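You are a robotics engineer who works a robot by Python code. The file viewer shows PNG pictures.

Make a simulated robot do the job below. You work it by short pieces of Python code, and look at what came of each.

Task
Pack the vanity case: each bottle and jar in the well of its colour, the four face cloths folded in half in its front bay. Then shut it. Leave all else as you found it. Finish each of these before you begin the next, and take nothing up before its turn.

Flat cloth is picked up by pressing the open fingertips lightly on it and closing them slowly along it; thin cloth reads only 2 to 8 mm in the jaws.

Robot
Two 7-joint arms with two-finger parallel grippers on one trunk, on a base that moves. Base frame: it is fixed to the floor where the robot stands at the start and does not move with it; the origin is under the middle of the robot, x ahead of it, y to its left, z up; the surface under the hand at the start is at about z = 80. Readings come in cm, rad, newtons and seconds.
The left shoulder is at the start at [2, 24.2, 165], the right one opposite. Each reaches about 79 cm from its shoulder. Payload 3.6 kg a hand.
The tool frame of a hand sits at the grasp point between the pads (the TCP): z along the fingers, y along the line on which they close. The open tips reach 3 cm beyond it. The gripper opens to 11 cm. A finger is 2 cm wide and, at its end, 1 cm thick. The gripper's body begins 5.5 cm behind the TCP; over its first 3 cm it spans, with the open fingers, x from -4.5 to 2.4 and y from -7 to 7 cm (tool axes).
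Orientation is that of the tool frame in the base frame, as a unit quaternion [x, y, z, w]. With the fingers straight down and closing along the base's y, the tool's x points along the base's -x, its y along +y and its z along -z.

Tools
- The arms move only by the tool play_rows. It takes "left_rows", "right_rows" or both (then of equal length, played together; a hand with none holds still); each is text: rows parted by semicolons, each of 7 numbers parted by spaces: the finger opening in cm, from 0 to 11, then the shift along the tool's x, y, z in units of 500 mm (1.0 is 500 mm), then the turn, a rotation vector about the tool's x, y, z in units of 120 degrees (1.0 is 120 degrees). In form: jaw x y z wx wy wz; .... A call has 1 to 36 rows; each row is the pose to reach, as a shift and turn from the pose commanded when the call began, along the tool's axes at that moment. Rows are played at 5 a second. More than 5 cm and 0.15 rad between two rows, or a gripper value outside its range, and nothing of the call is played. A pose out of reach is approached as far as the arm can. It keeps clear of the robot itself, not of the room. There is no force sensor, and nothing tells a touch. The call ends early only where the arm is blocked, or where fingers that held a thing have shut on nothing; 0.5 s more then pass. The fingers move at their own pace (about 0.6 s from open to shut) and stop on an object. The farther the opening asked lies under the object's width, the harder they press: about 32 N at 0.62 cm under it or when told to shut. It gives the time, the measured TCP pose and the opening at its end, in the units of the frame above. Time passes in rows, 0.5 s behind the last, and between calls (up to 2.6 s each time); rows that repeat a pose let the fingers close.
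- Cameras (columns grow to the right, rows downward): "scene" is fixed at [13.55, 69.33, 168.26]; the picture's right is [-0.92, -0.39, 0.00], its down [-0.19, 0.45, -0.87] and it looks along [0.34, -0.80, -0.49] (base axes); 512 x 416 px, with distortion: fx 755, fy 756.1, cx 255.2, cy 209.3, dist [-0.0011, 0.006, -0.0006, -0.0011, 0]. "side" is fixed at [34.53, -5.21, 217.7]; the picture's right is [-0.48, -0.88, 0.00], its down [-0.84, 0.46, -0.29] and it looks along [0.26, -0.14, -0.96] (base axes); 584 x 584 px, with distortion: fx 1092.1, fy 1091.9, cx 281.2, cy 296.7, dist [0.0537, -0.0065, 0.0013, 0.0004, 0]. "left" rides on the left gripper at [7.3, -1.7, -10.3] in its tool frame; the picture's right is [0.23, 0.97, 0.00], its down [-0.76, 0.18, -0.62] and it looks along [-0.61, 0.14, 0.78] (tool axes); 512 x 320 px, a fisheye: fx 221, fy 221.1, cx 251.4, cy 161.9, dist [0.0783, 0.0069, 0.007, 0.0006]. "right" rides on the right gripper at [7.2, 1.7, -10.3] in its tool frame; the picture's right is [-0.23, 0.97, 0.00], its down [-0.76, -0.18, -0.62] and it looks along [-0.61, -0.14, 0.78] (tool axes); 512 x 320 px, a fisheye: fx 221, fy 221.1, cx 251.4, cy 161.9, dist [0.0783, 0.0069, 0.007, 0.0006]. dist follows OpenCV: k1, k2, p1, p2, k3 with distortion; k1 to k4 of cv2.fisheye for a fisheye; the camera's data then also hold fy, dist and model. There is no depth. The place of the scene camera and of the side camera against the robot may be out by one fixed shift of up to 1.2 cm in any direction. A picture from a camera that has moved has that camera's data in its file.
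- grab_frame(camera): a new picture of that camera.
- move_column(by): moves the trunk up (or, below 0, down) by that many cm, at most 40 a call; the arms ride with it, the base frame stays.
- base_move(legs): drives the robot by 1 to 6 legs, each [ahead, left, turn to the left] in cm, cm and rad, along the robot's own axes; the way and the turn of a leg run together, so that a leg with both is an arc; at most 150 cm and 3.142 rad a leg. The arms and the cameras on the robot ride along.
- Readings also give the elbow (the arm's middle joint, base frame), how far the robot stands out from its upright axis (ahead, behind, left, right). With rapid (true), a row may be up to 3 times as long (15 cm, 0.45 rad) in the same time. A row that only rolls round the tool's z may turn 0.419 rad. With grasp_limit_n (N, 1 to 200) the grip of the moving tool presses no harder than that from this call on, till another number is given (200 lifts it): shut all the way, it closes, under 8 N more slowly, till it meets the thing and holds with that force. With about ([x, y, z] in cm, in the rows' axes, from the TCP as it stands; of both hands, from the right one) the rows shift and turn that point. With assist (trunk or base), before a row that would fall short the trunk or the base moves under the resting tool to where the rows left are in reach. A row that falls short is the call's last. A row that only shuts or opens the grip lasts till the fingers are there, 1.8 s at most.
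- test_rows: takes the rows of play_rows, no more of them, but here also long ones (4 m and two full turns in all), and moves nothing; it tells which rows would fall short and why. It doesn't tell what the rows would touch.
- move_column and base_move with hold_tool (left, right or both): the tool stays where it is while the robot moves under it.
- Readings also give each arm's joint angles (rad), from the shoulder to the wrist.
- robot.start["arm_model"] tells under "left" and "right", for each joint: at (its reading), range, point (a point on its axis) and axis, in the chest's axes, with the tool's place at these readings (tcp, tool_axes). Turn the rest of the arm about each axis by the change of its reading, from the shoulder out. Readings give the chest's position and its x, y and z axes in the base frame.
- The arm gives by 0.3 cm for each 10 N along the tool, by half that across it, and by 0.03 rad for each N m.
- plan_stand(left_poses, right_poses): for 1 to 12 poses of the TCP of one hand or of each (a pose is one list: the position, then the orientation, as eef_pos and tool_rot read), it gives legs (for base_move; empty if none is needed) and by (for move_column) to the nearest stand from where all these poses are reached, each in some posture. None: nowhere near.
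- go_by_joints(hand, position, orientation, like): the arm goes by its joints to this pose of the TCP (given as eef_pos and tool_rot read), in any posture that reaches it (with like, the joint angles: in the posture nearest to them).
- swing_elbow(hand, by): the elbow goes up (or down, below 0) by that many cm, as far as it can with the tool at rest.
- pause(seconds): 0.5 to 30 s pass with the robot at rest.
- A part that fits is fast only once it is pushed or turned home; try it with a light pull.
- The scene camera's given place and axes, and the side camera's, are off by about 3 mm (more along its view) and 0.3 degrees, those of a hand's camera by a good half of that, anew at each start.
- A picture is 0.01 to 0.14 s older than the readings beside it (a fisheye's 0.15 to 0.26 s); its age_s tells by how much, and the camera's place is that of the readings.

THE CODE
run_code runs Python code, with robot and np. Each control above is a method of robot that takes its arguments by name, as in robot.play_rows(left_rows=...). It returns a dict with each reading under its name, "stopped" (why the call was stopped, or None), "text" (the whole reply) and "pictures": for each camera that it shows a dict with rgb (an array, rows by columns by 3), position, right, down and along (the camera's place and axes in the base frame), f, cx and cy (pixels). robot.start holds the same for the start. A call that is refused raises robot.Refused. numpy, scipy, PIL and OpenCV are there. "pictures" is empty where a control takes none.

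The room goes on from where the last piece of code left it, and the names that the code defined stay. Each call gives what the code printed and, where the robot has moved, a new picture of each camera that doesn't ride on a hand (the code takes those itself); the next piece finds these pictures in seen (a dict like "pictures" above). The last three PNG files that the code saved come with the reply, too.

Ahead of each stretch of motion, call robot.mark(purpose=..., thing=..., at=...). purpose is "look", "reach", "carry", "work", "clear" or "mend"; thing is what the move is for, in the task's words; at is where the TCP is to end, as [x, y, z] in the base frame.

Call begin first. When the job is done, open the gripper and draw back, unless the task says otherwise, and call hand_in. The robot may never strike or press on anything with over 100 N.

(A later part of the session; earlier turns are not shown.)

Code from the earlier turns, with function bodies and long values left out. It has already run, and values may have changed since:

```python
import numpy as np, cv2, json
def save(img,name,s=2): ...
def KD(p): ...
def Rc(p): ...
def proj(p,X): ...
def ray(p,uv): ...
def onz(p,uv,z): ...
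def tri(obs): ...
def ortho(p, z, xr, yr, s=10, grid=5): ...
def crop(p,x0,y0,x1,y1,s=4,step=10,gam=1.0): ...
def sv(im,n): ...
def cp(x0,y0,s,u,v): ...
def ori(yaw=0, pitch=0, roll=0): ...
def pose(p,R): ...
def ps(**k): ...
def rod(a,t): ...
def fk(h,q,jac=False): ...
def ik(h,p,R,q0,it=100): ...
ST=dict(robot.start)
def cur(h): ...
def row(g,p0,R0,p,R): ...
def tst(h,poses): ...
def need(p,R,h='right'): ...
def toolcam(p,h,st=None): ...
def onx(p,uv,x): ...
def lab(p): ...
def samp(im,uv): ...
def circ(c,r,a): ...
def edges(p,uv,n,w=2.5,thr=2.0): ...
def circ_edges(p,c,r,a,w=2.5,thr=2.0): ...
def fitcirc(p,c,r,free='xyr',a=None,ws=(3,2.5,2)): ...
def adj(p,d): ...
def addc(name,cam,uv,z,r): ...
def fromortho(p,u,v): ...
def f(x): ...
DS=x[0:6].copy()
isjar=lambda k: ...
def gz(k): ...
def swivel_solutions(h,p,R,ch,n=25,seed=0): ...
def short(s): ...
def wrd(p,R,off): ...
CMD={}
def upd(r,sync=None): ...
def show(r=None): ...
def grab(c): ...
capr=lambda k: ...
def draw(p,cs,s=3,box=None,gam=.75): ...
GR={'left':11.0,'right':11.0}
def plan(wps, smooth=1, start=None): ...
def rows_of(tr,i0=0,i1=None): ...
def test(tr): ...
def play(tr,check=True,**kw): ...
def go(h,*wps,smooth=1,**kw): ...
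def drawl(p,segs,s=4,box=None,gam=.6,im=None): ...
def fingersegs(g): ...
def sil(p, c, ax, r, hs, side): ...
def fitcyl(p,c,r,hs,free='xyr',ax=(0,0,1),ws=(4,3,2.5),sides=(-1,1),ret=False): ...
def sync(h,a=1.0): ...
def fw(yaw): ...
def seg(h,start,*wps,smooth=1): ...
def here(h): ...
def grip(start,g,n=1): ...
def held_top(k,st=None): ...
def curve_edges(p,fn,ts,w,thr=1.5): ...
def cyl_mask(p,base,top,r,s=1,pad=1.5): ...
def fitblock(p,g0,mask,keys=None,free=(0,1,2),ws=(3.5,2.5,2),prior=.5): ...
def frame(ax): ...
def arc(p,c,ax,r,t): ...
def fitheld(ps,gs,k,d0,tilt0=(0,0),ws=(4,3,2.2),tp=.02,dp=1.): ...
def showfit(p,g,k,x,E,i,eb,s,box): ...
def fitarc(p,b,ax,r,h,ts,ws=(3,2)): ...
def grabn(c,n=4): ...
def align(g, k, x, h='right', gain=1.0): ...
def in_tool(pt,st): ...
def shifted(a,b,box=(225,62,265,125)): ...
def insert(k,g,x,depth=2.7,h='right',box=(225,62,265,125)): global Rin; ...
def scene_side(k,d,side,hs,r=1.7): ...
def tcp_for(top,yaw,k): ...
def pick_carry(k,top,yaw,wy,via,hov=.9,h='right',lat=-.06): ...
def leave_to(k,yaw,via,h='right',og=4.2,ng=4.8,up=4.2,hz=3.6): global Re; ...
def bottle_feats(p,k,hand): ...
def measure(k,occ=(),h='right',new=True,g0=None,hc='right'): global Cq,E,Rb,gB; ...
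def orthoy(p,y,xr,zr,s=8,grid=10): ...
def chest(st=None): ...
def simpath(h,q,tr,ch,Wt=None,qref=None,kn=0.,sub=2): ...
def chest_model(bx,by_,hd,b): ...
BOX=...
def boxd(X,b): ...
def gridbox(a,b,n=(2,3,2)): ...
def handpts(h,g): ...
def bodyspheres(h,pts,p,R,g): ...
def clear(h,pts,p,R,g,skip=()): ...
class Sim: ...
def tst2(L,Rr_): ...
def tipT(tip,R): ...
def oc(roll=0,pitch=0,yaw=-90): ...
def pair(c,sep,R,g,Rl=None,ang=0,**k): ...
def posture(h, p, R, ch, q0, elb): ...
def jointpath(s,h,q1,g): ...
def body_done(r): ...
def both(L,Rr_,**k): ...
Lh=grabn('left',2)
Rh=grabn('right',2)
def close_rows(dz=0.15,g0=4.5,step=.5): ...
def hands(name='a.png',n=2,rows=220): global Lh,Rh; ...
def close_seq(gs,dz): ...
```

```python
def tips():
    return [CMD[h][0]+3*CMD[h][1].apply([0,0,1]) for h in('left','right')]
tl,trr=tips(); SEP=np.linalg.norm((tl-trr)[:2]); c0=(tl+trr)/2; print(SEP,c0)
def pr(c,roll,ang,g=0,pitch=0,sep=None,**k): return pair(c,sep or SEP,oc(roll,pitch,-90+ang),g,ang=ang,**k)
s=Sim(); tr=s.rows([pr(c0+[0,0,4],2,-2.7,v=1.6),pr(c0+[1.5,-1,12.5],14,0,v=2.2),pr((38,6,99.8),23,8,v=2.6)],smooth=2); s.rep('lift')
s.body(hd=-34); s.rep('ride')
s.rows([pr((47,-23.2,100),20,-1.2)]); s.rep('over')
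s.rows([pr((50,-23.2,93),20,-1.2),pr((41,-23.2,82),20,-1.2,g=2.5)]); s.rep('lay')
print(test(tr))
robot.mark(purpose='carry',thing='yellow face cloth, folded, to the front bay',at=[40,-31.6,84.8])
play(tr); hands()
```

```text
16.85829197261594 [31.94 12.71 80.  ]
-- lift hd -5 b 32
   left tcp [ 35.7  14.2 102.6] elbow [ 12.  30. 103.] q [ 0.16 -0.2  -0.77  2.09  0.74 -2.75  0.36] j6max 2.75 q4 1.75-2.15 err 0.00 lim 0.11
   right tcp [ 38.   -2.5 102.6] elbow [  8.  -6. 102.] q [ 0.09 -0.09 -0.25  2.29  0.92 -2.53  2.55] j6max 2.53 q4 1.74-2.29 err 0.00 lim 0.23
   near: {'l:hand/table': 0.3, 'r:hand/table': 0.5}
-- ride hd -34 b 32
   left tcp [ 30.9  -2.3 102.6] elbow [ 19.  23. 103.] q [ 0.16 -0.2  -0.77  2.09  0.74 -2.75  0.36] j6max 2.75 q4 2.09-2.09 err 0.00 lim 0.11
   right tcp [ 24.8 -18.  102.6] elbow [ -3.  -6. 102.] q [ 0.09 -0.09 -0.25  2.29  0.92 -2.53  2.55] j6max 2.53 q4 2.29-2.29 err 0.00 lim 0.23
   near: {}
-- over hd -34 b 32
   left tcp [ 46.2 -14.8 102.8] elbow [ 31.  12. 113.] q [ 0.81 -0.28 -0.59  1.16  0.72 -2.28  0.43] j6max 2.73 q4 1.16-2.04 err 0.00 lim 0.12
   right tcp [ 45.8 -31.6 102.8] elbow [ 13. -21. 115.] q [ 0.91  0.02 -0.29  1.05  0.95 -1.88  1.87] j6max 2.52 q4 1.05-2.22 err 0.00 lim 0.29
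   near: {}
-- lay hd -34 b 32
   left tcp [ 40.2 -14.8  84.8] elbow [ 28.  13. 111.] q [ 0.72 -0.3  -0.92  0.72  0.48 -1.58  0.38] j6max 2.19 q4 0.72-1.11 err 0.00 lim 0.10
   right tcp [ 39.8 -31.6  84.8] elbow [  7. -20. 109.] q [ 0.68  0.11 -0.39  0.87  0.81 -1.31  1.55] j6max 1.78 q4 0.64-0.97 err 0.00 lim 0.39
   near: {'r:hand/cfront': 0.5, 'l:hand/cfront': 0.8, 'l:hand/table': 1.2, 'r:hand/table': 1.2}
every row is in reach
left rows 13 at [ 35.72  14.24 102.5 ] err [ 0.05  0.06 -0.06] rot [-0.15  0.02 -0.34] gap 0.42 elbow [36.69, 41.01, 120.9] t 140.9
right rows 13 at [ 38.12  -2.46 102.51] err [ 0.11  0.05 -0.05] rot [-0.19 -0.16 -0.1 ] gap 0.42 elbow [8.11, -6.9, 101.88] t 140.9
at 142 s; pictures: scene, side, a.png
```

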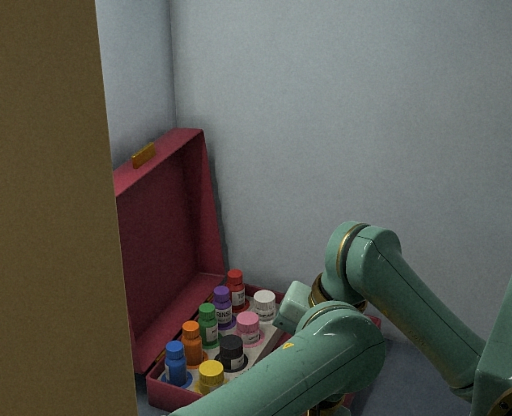

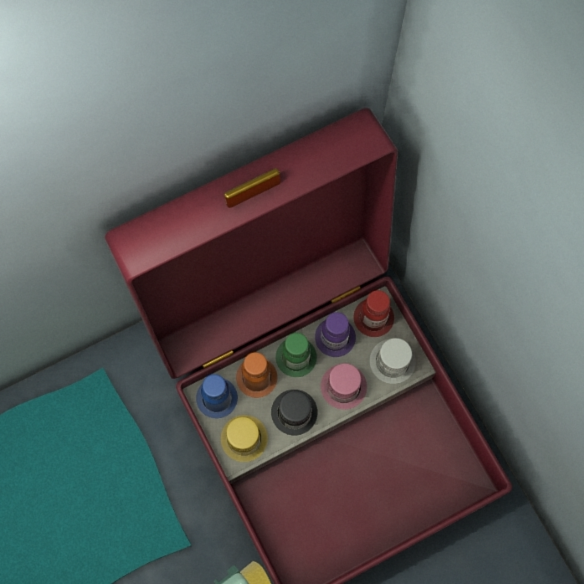

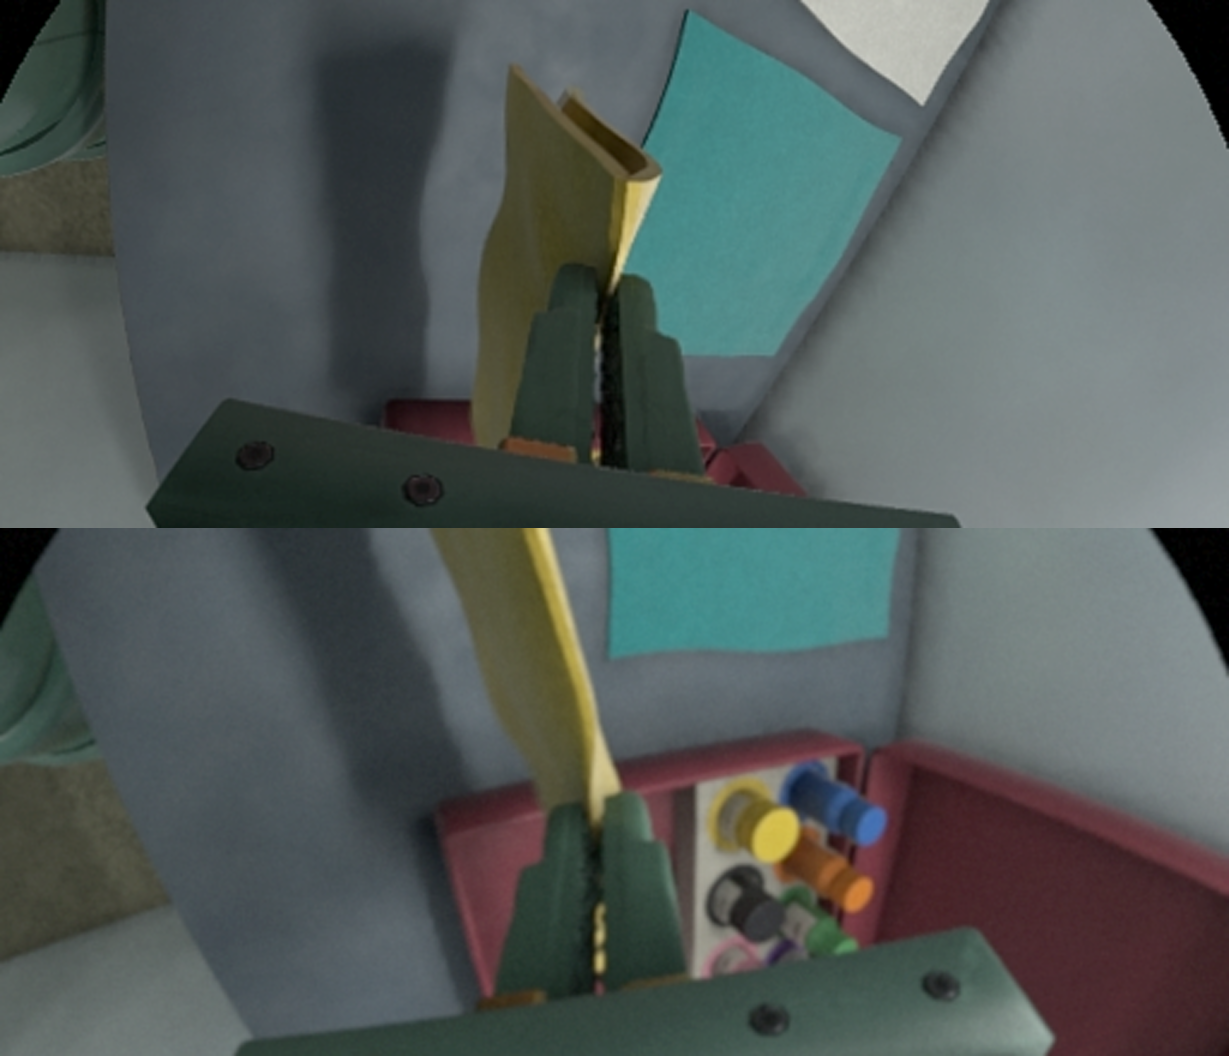

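```python
def onplane(p,uv,p0,n):
    d=ray(p,uv); return p['position']+d*((np.array(p0)-p['position'])@n)/(d@n)
tl,trr=tips(); u=(tl-trr)/np.linalg.norm(tl-trr); print(tl,trr)
for uv in [(515,67),(570,92),(645,180)]:
    print(onplane(Lh,(uv[0]/2.4-.3,uv[1]/2.4-.3),tl+u*4.2,u))
Sq=adj(grabn('side',3),DS)
sv(np.hstack([ortho(Sq,80.7,(32,56),(-42,-5),20,2),ortho(Sq,86.1,(32,56),(-42,-5),20,2)]),'a.png')
print(ST['left_joint angles'],ST['right_joint angles'])
s=Sim(); s.body(hd=-34); s.rep('ride')
s.rows([pr((47,-23.2,100),20,-1.2)]); s.rep('over')
s.rows([pr((50,-23.2,93),20,-1.2),pr((41,-23.2,82),20,-1.2,g=2.5)]); s.rep('lay')
```

```text
[36.83 14.35 99.8 ] [39.17 -2.35 99.8 ]
[36.98 18.61 84.95]
[37.83 18.73 90.46]
[ 35.82  18.45 101.22]
[1.237, 0.237, -1.7, 2.091, 1.562, -2.203, 1.265] [0.086, -0.066, -0.271, 2.285, 0.909, -2.506, 2.56]
-- ride hd -34 b 32
   left tcp [ 30.9  -2.2 102.6] elbow [ 45.  20. 121.] q [ 1.25  0.23 -1.7   2.09  1.58 -2.21  1.28] j6max 2.21 q4 2.09-2.09 err 0.00 lim 0.42
   right tcp [ 24.8 -17.9 102.6] elbow [ -3.  -7. 102.] q [ 0.09 -0.08 -0.26  2.29  0.92 -2.53  2.56] j6max 2.53 q4 2.29-2.29 err 0.00 lim 0.22
   near: {}
-- over hd -34 b 32
   left tcp [ 46.2 -14.8 102.8] elbow [ 42.  14. 123.] q [ 1.27  0.01 -1.45  1.17  1.49 -1.94  0.78] j6max 2.19 q4 1.17-2.04 err 0.00 lim 0.41
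   right tcp [ 45.8 -31.6 102.8] elbow [ 13. -21. 115.] q [ 0.91  0.03 -0.3   1.06  0.96 -1.88  1.87] j6max 2.52 q4 1.06-2.23 err 0.00 lim 0.29
   near: {}
-- lay hd -34 b 32
   left tcp [ 40.2 -14.8  84.8] elbow [ 33.  12. 115.] q [ 0.98 -0.22 -1.62  0.72  1.11 -1.45  0.61] j6max 1.88 q4 0.72-1.12 err 0.00 lim 0.18
   right tcp [ 39.8 -31.6  84.8] elbow [  7. -21. 109.] q [ 0.67  0.11 -0.4   0.88  0.81 -1.31  1.56] j6max 1.78 q4 0.66-0.97 err 0.00 lim 0.39
   near: {'r:hand/cfront': 0.5, 'l:hand/cfront': 0.8, 'l:hand/table': 1.2, 'r:hand/table': 1.2}
at 145 s; pictures: a.png
```

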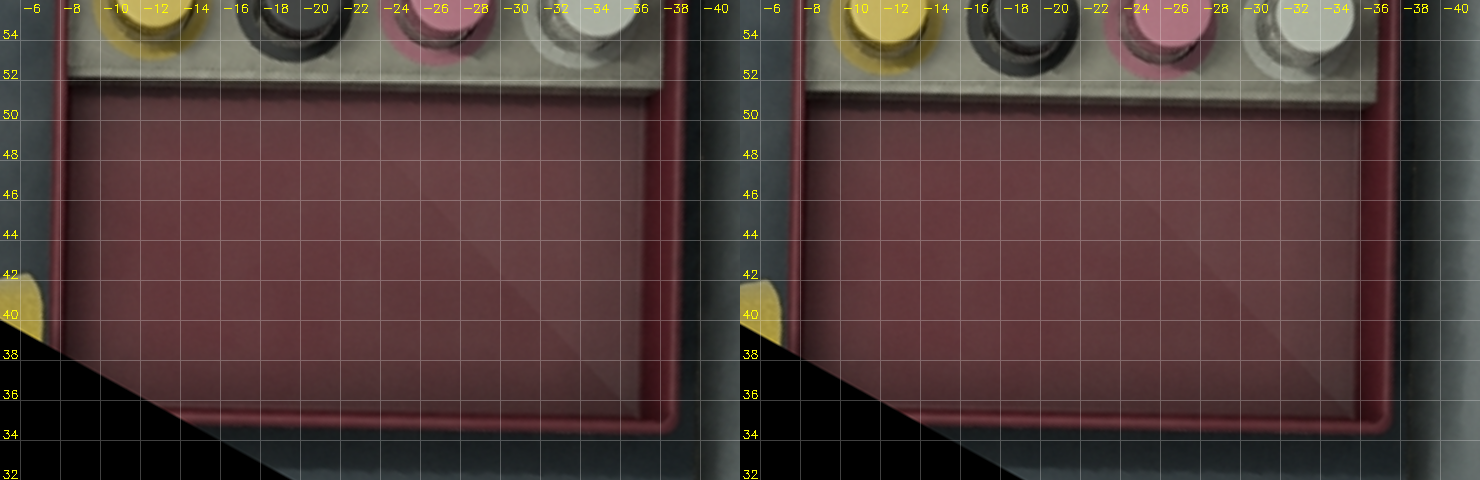

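```python
def resync_pair():
    tl,trr=tips(); print('tips',tl,trr,'sep',np.linalg.norm(tl-trr))
body_done(robot.base_move(legs=[[0,0,np.radians(-31)]])); resync_pair()
BY=-22.5; BAng=-1.2
s=Sim(); tr=s.rows([pr((44,-21,100),20,-4,v=3.2),pr((49.3,BY,96),17,BAng,v=2)],smooth=2); s.rep('over')
s.body(b=35); s.rep('sink')
s.rows([pr((50,BY,92.3),16,BAng),pr((44,BY,87.3),12,BAng),pr((39.5,BY,82),7,BAng,g=1.8)]); s.rep('lay')
print(test(tr))
```

```text
body: hd -35.7 b 32.0 chest [  3.62  13.85 133.23] xy [2.05, 14.63, -0.625] L [30.54, -3.1, 102.47] [45.21, 19.29, 120.91] 0.42 R [23.81, -18.59, 102.51] [-4.89, -9.31, 101.88] 0.42 None []
tips [31.61 -3.57 99.71] [ 24.89 -19.06  99.75] sep 16.886522228863083
-- over hd -36 b 32
   left tcp [ 48.6 -14.1  98.9] elbow [ 42.  15. 121.] q [ 1.22  0.06 -1.43  1.09  1.43 -1.81  0.64] j6max 2.20 q4 1.09-2.07 err 0.00 lim 0.44
   right tcp [ 48.2 -30.9  98.9] elbow [ 16. -21. 119.] q [ 1.08 -0.06 -0.45  0.61  0.9  -1.56  1.72] j6max 2.53 q4 0.61-2.26 err 0.00 lim 0.25
   near: {}
-- sink hd -36 b 35
   left tcp [ 48.6 -14.1  95.9] elbow [ 43.  15. 118.] q [ 1.23  0.08 -1.43  1.13  1.44 -1.82  0.67] j6max 1.82 q4 1.09-1.13 err 0.00 lim 0.47
   right tcp [ 48.2 -30.9  95.9] elbow [ 15. -21. 115.] q [ 1.06 -0.05 -0.44  0.69  0.91 -1.61  1.75] j6max 1.61 q4 0.61-0.69 err 0.00 lim 0.34
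   near: {}
-- lay hd -36 b 35
   left tcp [ 39.3 -14.1  85. ] elbow [ 38.  14. 112.] q [ 1.03 -0.04 -1.48  0.99  1.35 -1.61  0.61] j6max 1.80 q4 0.99-1.11 err 0.00 lim 0.36
   right tcp [ 39.  -30.9  85. ] elbow [ 10. -21. 108.] q [ 0.8   0.06 -0.47  0.84  0.89 -1.67  1.77] j6max 1.68 q4 0.68-0.85 err 0.00 lim 0.36
   near: {'r:hand/cfront': 0.3, 'l:hand/cfront': 0.6, 'l:hand/table': 1.8, 'r:hand/table': 1.8}
every row is in reach
at 148 s; pictures: scene, side
```

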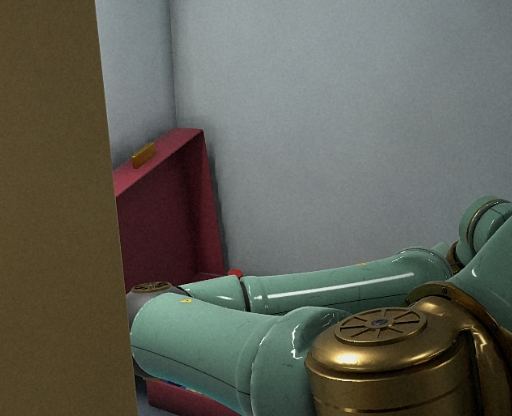

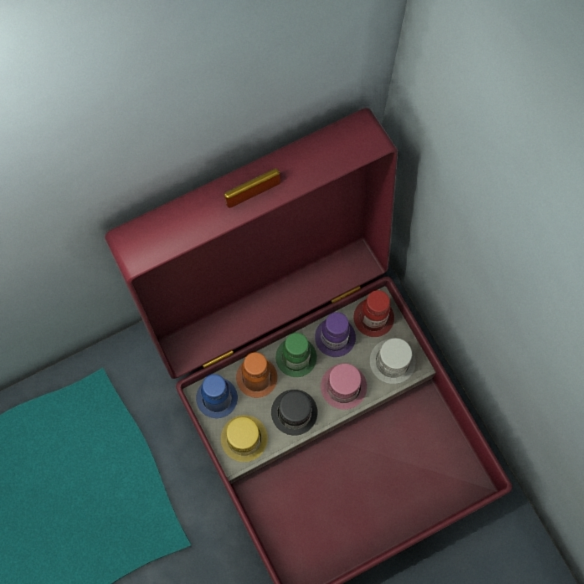

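```python
s=Sim(); tr=s.rows([pr((43,-20.5,100),20,-5,v=3.2),pr((48.8,BY,98.3),17,BAng,v=2)],smooth=2); s.rep('over')
play(tr)
body_done(robot.move_column(by=-3.5)); resync_pair()
hands(); Sq=adj(grabn('side',2),DS)
sv(crop(Sq,200,380,560,584,3,gam=.7),'b.png')
```

```text
-- over hd -36 b 32
   left tcp [ 48.1 -14.1 101.2] elbow [ 43.  15. 122.] q [ 1.25  0.08 -1.42  1.15  1.49 -1.88  0.7 ] j6max 2.20 q4 1.15-2.07 err 0.00 lim 0.44
   right tcp [ 47.7 -30.9 101.2] elbow [ 15. -21. 118.] q [ 1.05 -0.04 -0.42  0.75  0.94 -1.7   1.8 ] j6max 2.53 q4 0.75-2.26 err 0.00 lim 0.25
   near: {}
left rows 12 at [ 48.14 -14.05 101.14] err [ 0.04  0.   -0.03] rot [-0.19 -0.   -0.3 ] gap 0.42 elbow [42.99, 15.0, 121.8] t 151.8
right rows 12 at [ 47.78 -30.91 101.16] err [ 0.03 -0.   -0.01] rot [-0.2   0.17 -0.22] gap 0.42 elbow [15.09, -20.6, 117.99] t 151.8
body: hd -35.7 b 35.5 chest [  4.15  13.54 129.76] xy [2.05, 14.63, -0.625] L [48.11, -14.0, 97.72] [42.09, 15.11, 115.1] 0.42 R [47.67, -30.84, 97.69] [16.5, -17.5, 113.32] 0.42 None []
tips [ 48.98 -14.03  94.85] [ 48.55 -30.85  94.82] sep 16.824734956188955
at 154 s; pictures: scene, side, a.png, b.png
```

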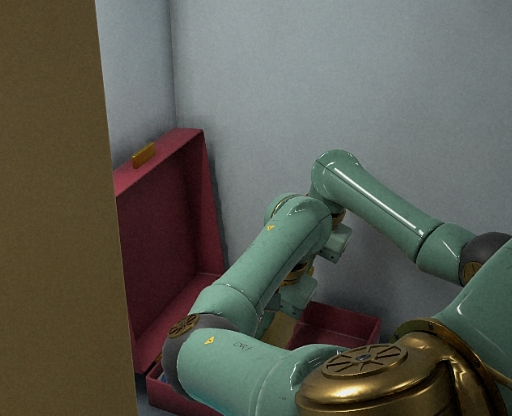

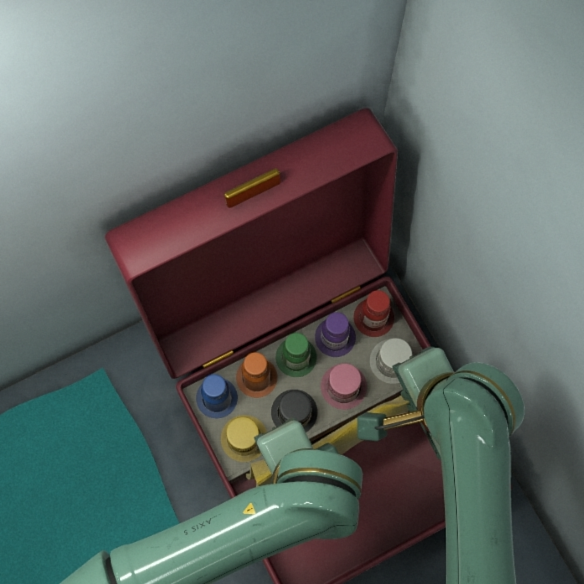

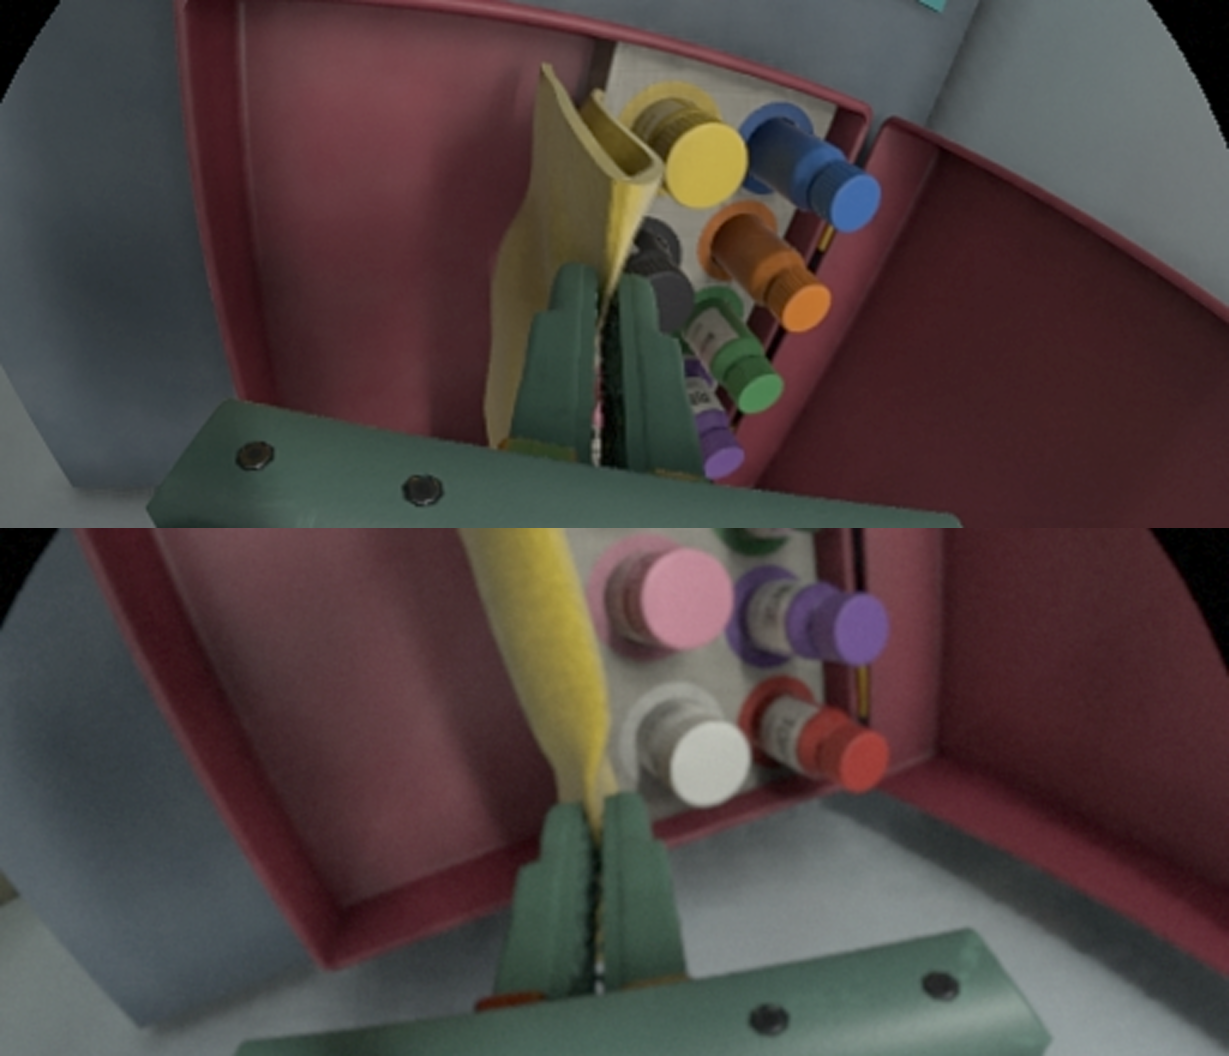

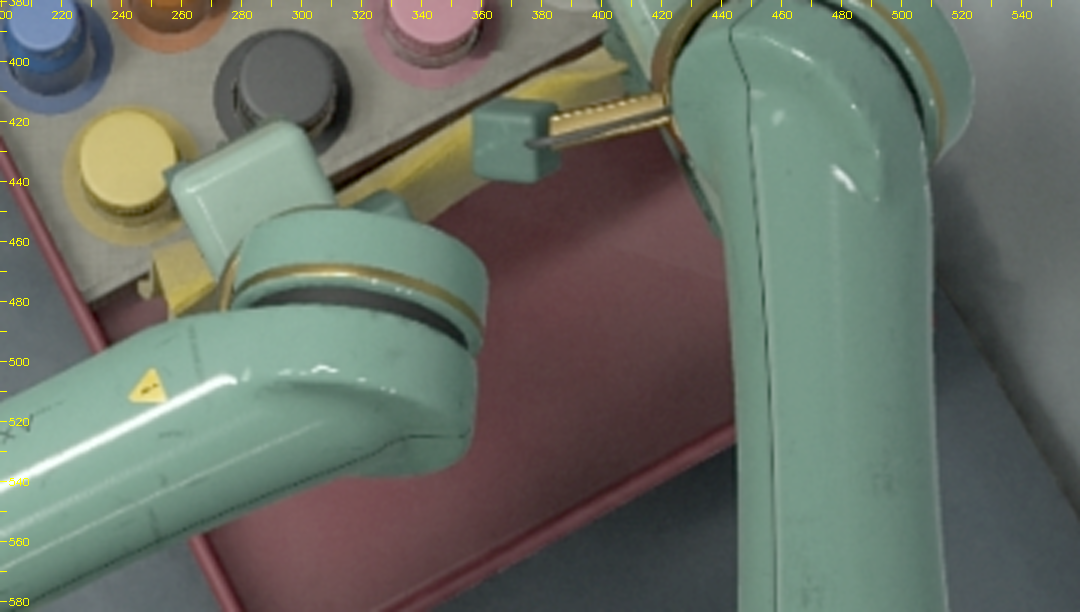

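```python
for nm,uv in [('near',(547,66)),('far',(597,91))]:
    for z in (83,84,85): print(nm,z,onz(Lh,(uv[0]/2.4-.3,uv[1]/2.4-.3),z))
print('side far corner',onz(Sq,(247,474),83.7),tri([(Lh,(597/2.4-.3,91/2.4-.3)),(Sq,(247,474))]))
print('block corner by left cam',onz(Lh,(618/2.4-.3,43/2.4-.3),83.7),'front wall floor',onz(Lh,(243/2.4-.3,100/2.4-.3),80.8),'rim',onz(Lh,(188/2.4-.3,100/2.4-.3),86.3))
print('right cam: front wall floor corner',onz(Rh,(342/2.4-.3,(908-528)/2.4-.3),80.8),'rim corner',onz(Rh,(330/2.4-.3,(965-528)/2.4-.3),86.3))
sv(np.hstack([crop(Sq,225,445,285,505,12,gam=.7),cv2.resize(crop(Lh,210,15,290,95,9,gam=.7),(720,720))]),'a.png')
```

```text
near 83 [49.07 -9.25 83.  ]
near 84 [48.85 -9.14 84.  ]
near 85 [48.63 -9.03 85.  ]
far 83 [51.5  -9.99 83.  ]
far 84 [51.18 -9.85 84.  ]
far 85 [50.86 -9.71 85.  ]
side far corner [ 51.43 -10.67  83.7 ] (array([ 51.87, -10.49,  81.39]), [[-1.6, 2.1], [-2.5, 0.1]])
block corner by left cam [51.74 -7.7  83.7 ] front wall floor [ 35.84 -11.94  80.8 ] rim [ 35.48 -10.79  86.3 ]
right cam: front wall floor corner [ 35.08 -36.88  80.8 ] rim corner [ 35.17 -36.79  86.3 ]
at 154 s; pictures: a.png
```

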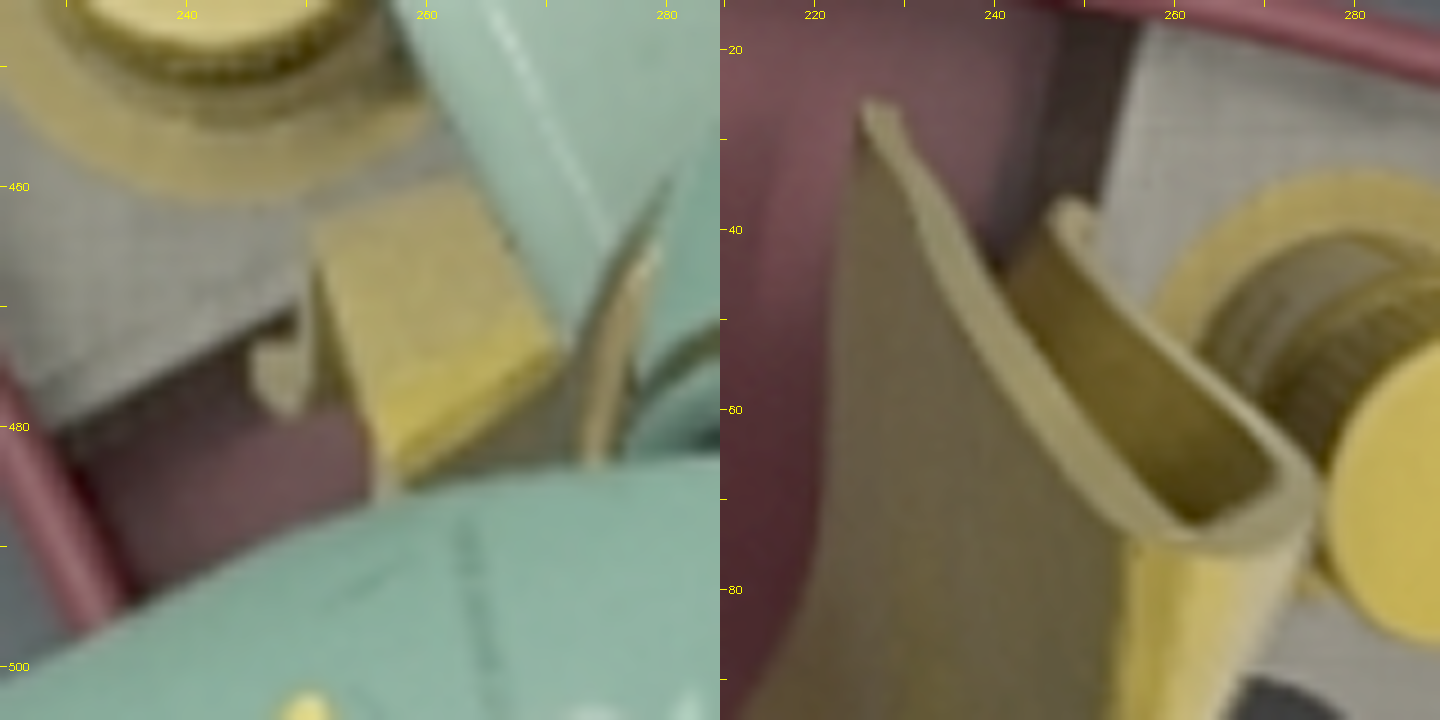

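```python
BOX['cfront']=((34.7,-38.3,80),(35.6,-7.8,86.3))
s=Sim(); tr=s.rows([pr((48.7,BY-.1,92.3),16,BAng,v=1.5),pr((44.5,BY-.1,88.2),12,BAng,v=1.7),pr((41,BY-.1,84.6),7,BAng,v=1.7),pr((39.1,BY-.1,82.2),4,BAng,v=1.3)]); s.rep('lay')
for h in tr: tr[h]+=[tr[h][-1]]
robot.mark(purpose='carry',thing='yellow face cloth, folded, into the front bay',at=[38.7,-31,85.2])
play(tr); hands()
```

```text
-- lay hd -36 b 36
   left tcp [ 39.1 -14.2  85.2] elbow [ 37.  14. 110.] q [ 0.94 -0.06 -1.27  0.99  1.27 -1.73  0.56] j6max 2.01 q4 0.99-1.18 err 0.00 lim 0.35
   right tcp [ 38.7 -31.   85.2] elbow [ 12. -17. 108.] q [ 0.79 -0.13 -0.03  0.82  0.51 -1.78  1.63] j6max 1.80 q4 0.74-0.85 err 0.00 lim 0.21
   near: {'r:hand/cfront': 1.5, 'l:hand/cfront': 1.8, 'l:hand/table': 2.1, 'r:hand/table': 2.1}
left rows 13 at [ 39.06 -14.19  85.15] err [-0.01 -0.02 -0.04] rot [-0.05  0.03  0.23] gap 0.42 elbow [36.7, 14.19, 109.8] t 157.0
right rows 13 at [ 38.78 -31.12  85.18] err [ 0.07 -0.1  -0.01] rot [-0.36  0.03 -0.03] gap 0.42 elbow [12.4, -17.09, 108.01] t 157.0
at 157 s; pictures: scene, side, a.png
```

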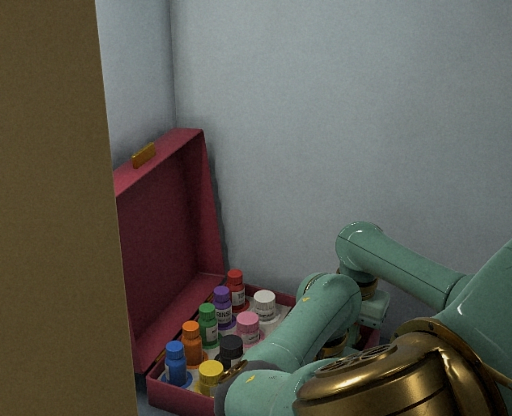

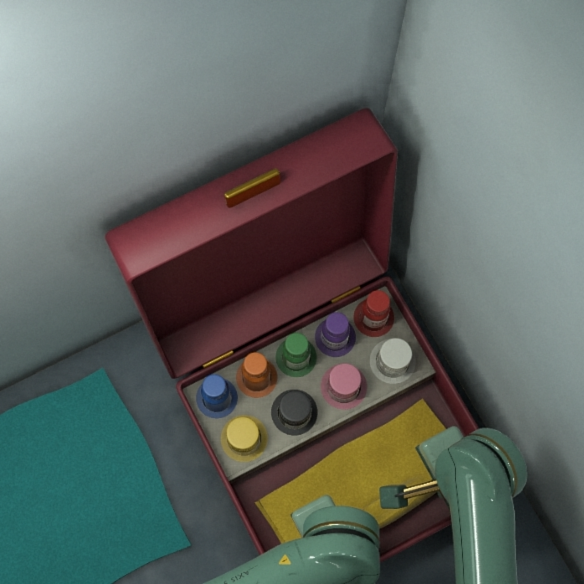

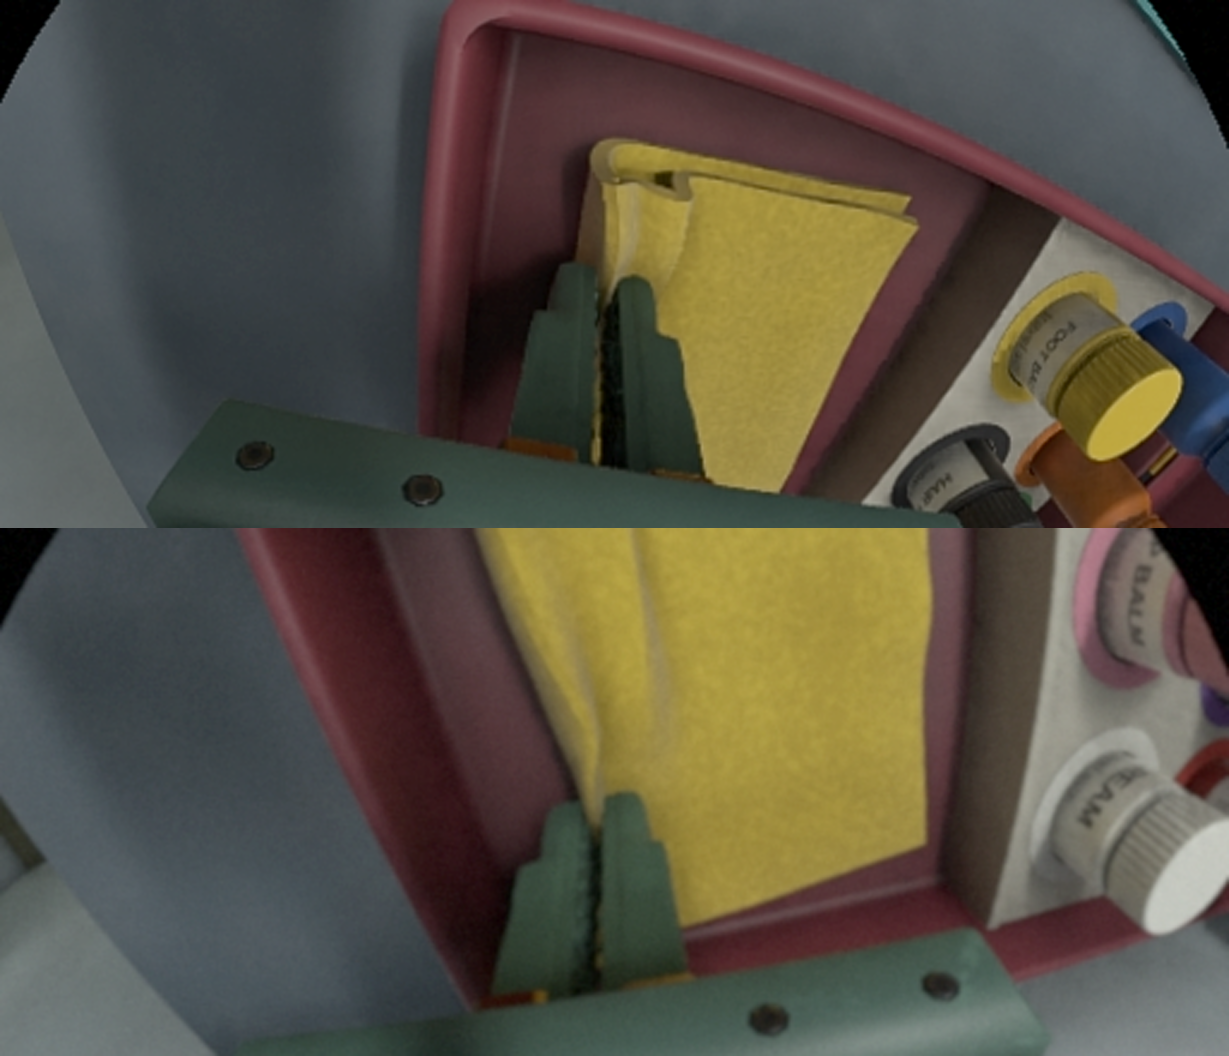

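```python
robot.mark(purpose='work',thing='yellow face cloth: draw the fold straight',at=[37.7,-31,86.2])
s=Sim(); tr=s.rows([pr((38.65,BY-.1,83.4),14,-1.6,v=.7,w=.06)]); s.rep('taut')
for h in tr: tr[h]+=[tr[h][-1]]
play(tr); hands()
```

```text
-- taut hd -36 b 36
   left tcp [ 38.2 -14.2  86.3] elbow [ 37.  14. 110.] q [ 0.93 -0.05 -1.34  1.12  1.16 -1.83  0.75] j6max 1.83 q4 1.02-1.12 err 0.00 lim 0.35
   right tcp [ 37.7 -31.   86.3] elbow [  9. -15. 104.] q [ 0.61 -0.12  0.02  1.14  0.57 -1.78  1.56] j6max 1.80 q4 0.89-1.14 err 0.00 lim 0.27
   near: {'r:hand/cfront': 0.5, 'l:hand/cfront': 1.0, 'l:hand/table': 2.3, 'r:hand/table': 2.3}
left rows 5 at [ 38.2  -14.11  86.23] err [ 0.04  0.04 -0.08] rot [0.18 0.35 0.15] gap 0.42 elbow [36.5, 14.3, 109.5] t 158.6
right rows 5 at [ 37.71 -31.1   86.28] err [ 0.02 -0.09 -0.03] rot [-0.29  0.03  0.01] gap 0.42 elbow [8.8, -15.1, 104.31] t 158.6
at 159 s; pictures: scene, side, a.png
```

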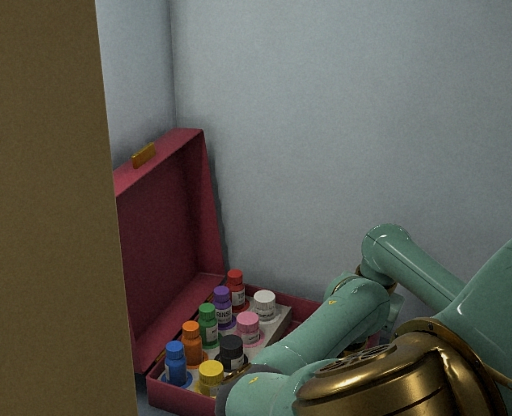

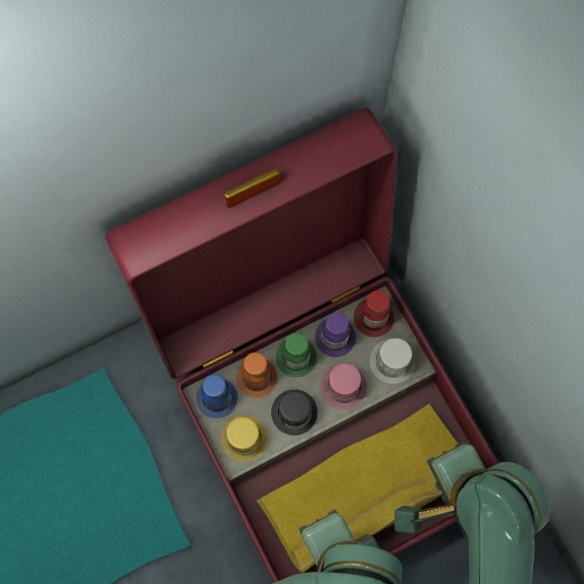

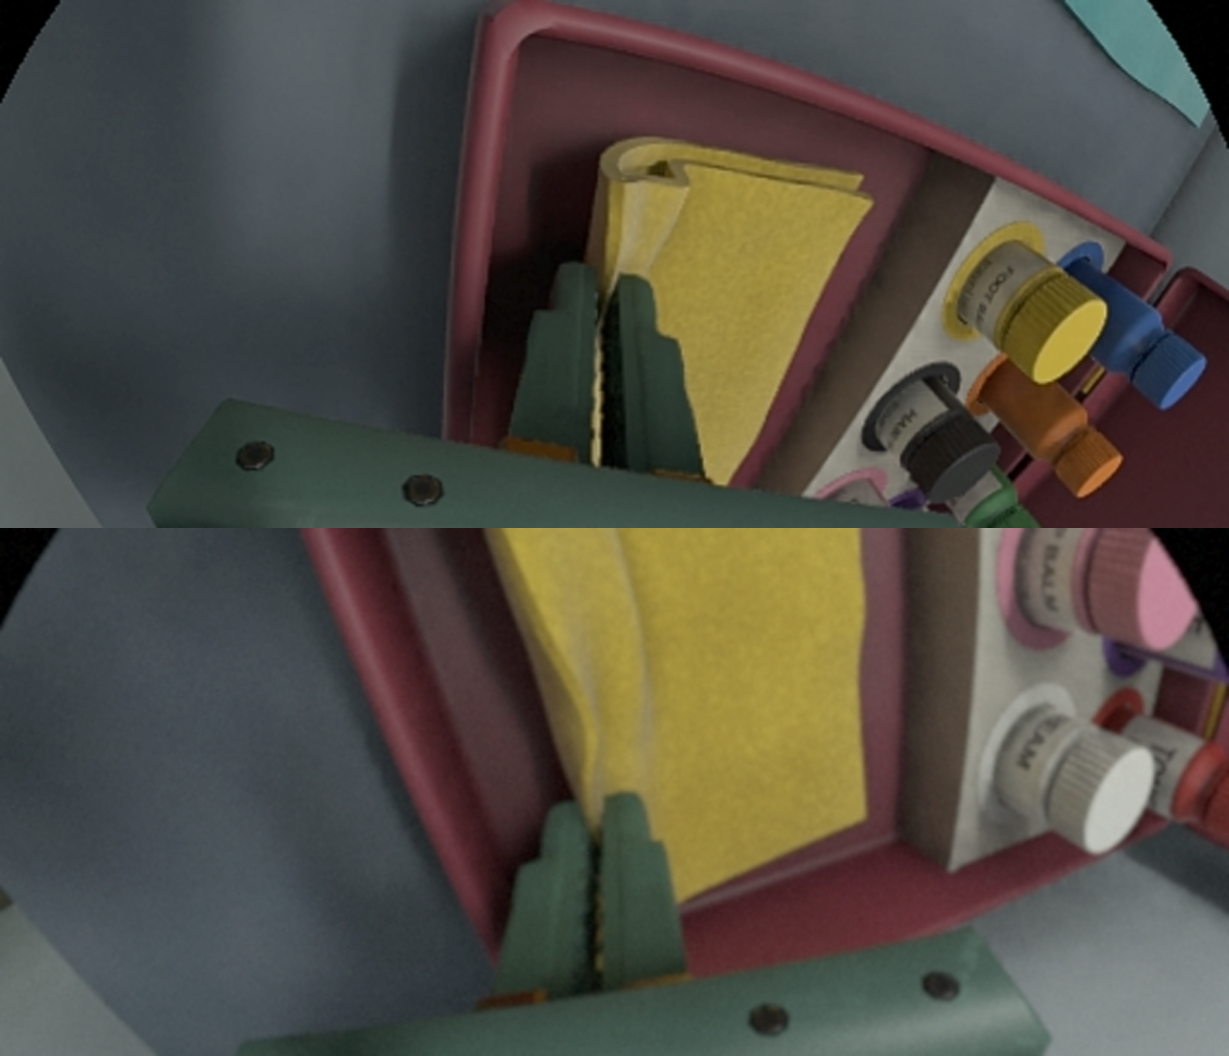

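```python
robot.mark(purpose='clear',thing='yellow face cloth',at=[38,-29,97])
s=Sim(); tr=s.rows([pr((39.35,BY-.1,83.4),12,-1.6,g=1.9,n=2),pr((39.35,BY-.1,83.5),12,-1.6,g=1.9,n=1),pr((38.9,BY-.1,87.5),12,-1.6,g=2.0,v=1.6),pr((39,BY+2,93),14,-1.6,g=3,v=3)],smooth=0); s.rep('release')
play(tr); hands(); Sq=adj(grabn('side',2),DS)
sv(ortho(Sq,81.3,(32,56),(-42,-5),25,2),'b.png')
```

```text
-- release hd -36 b 36
   left tcp [ 38.5 -12.1  95.9] elbow [ 40.  16. 112.] q [ 1.02  0.06 -1.26  1.47  1.48 -2.24  1.04] j6max 2.24 q4 1.10-1.47 err 0.00 lim 0.35
   right tcp [ 38.  -28.9  95.9] elbow [ 12. -12. 106.] q [ 0.65 -0.28  0.13  1.42  0.61 -2.22  1.72] j6max 2.22 q4 1.06-1.42 err 0.00 lim 0.12
   near: {'r:hand/cfront': 0.4, 'l:hand/cfront': 0.8}
left rows 8 at [ 38.5  -12.05  95.82] err [-0.01  0.   -0.09] rot [-0.27  0.03 -0.15] gap 3.0 elbow [40.61, 16.19, 111.83] t 160.7
right rows 8 at [ 38.08 -28.98  95.83] err [ 0.04 -0.07 -0.08] rot [-0.28  0.04 -0.07] gap 2.96 elbow [10.59, -13.41, 105.1] t 160.7
at 161 s; pictures: scene, side, a.png, b.png
```

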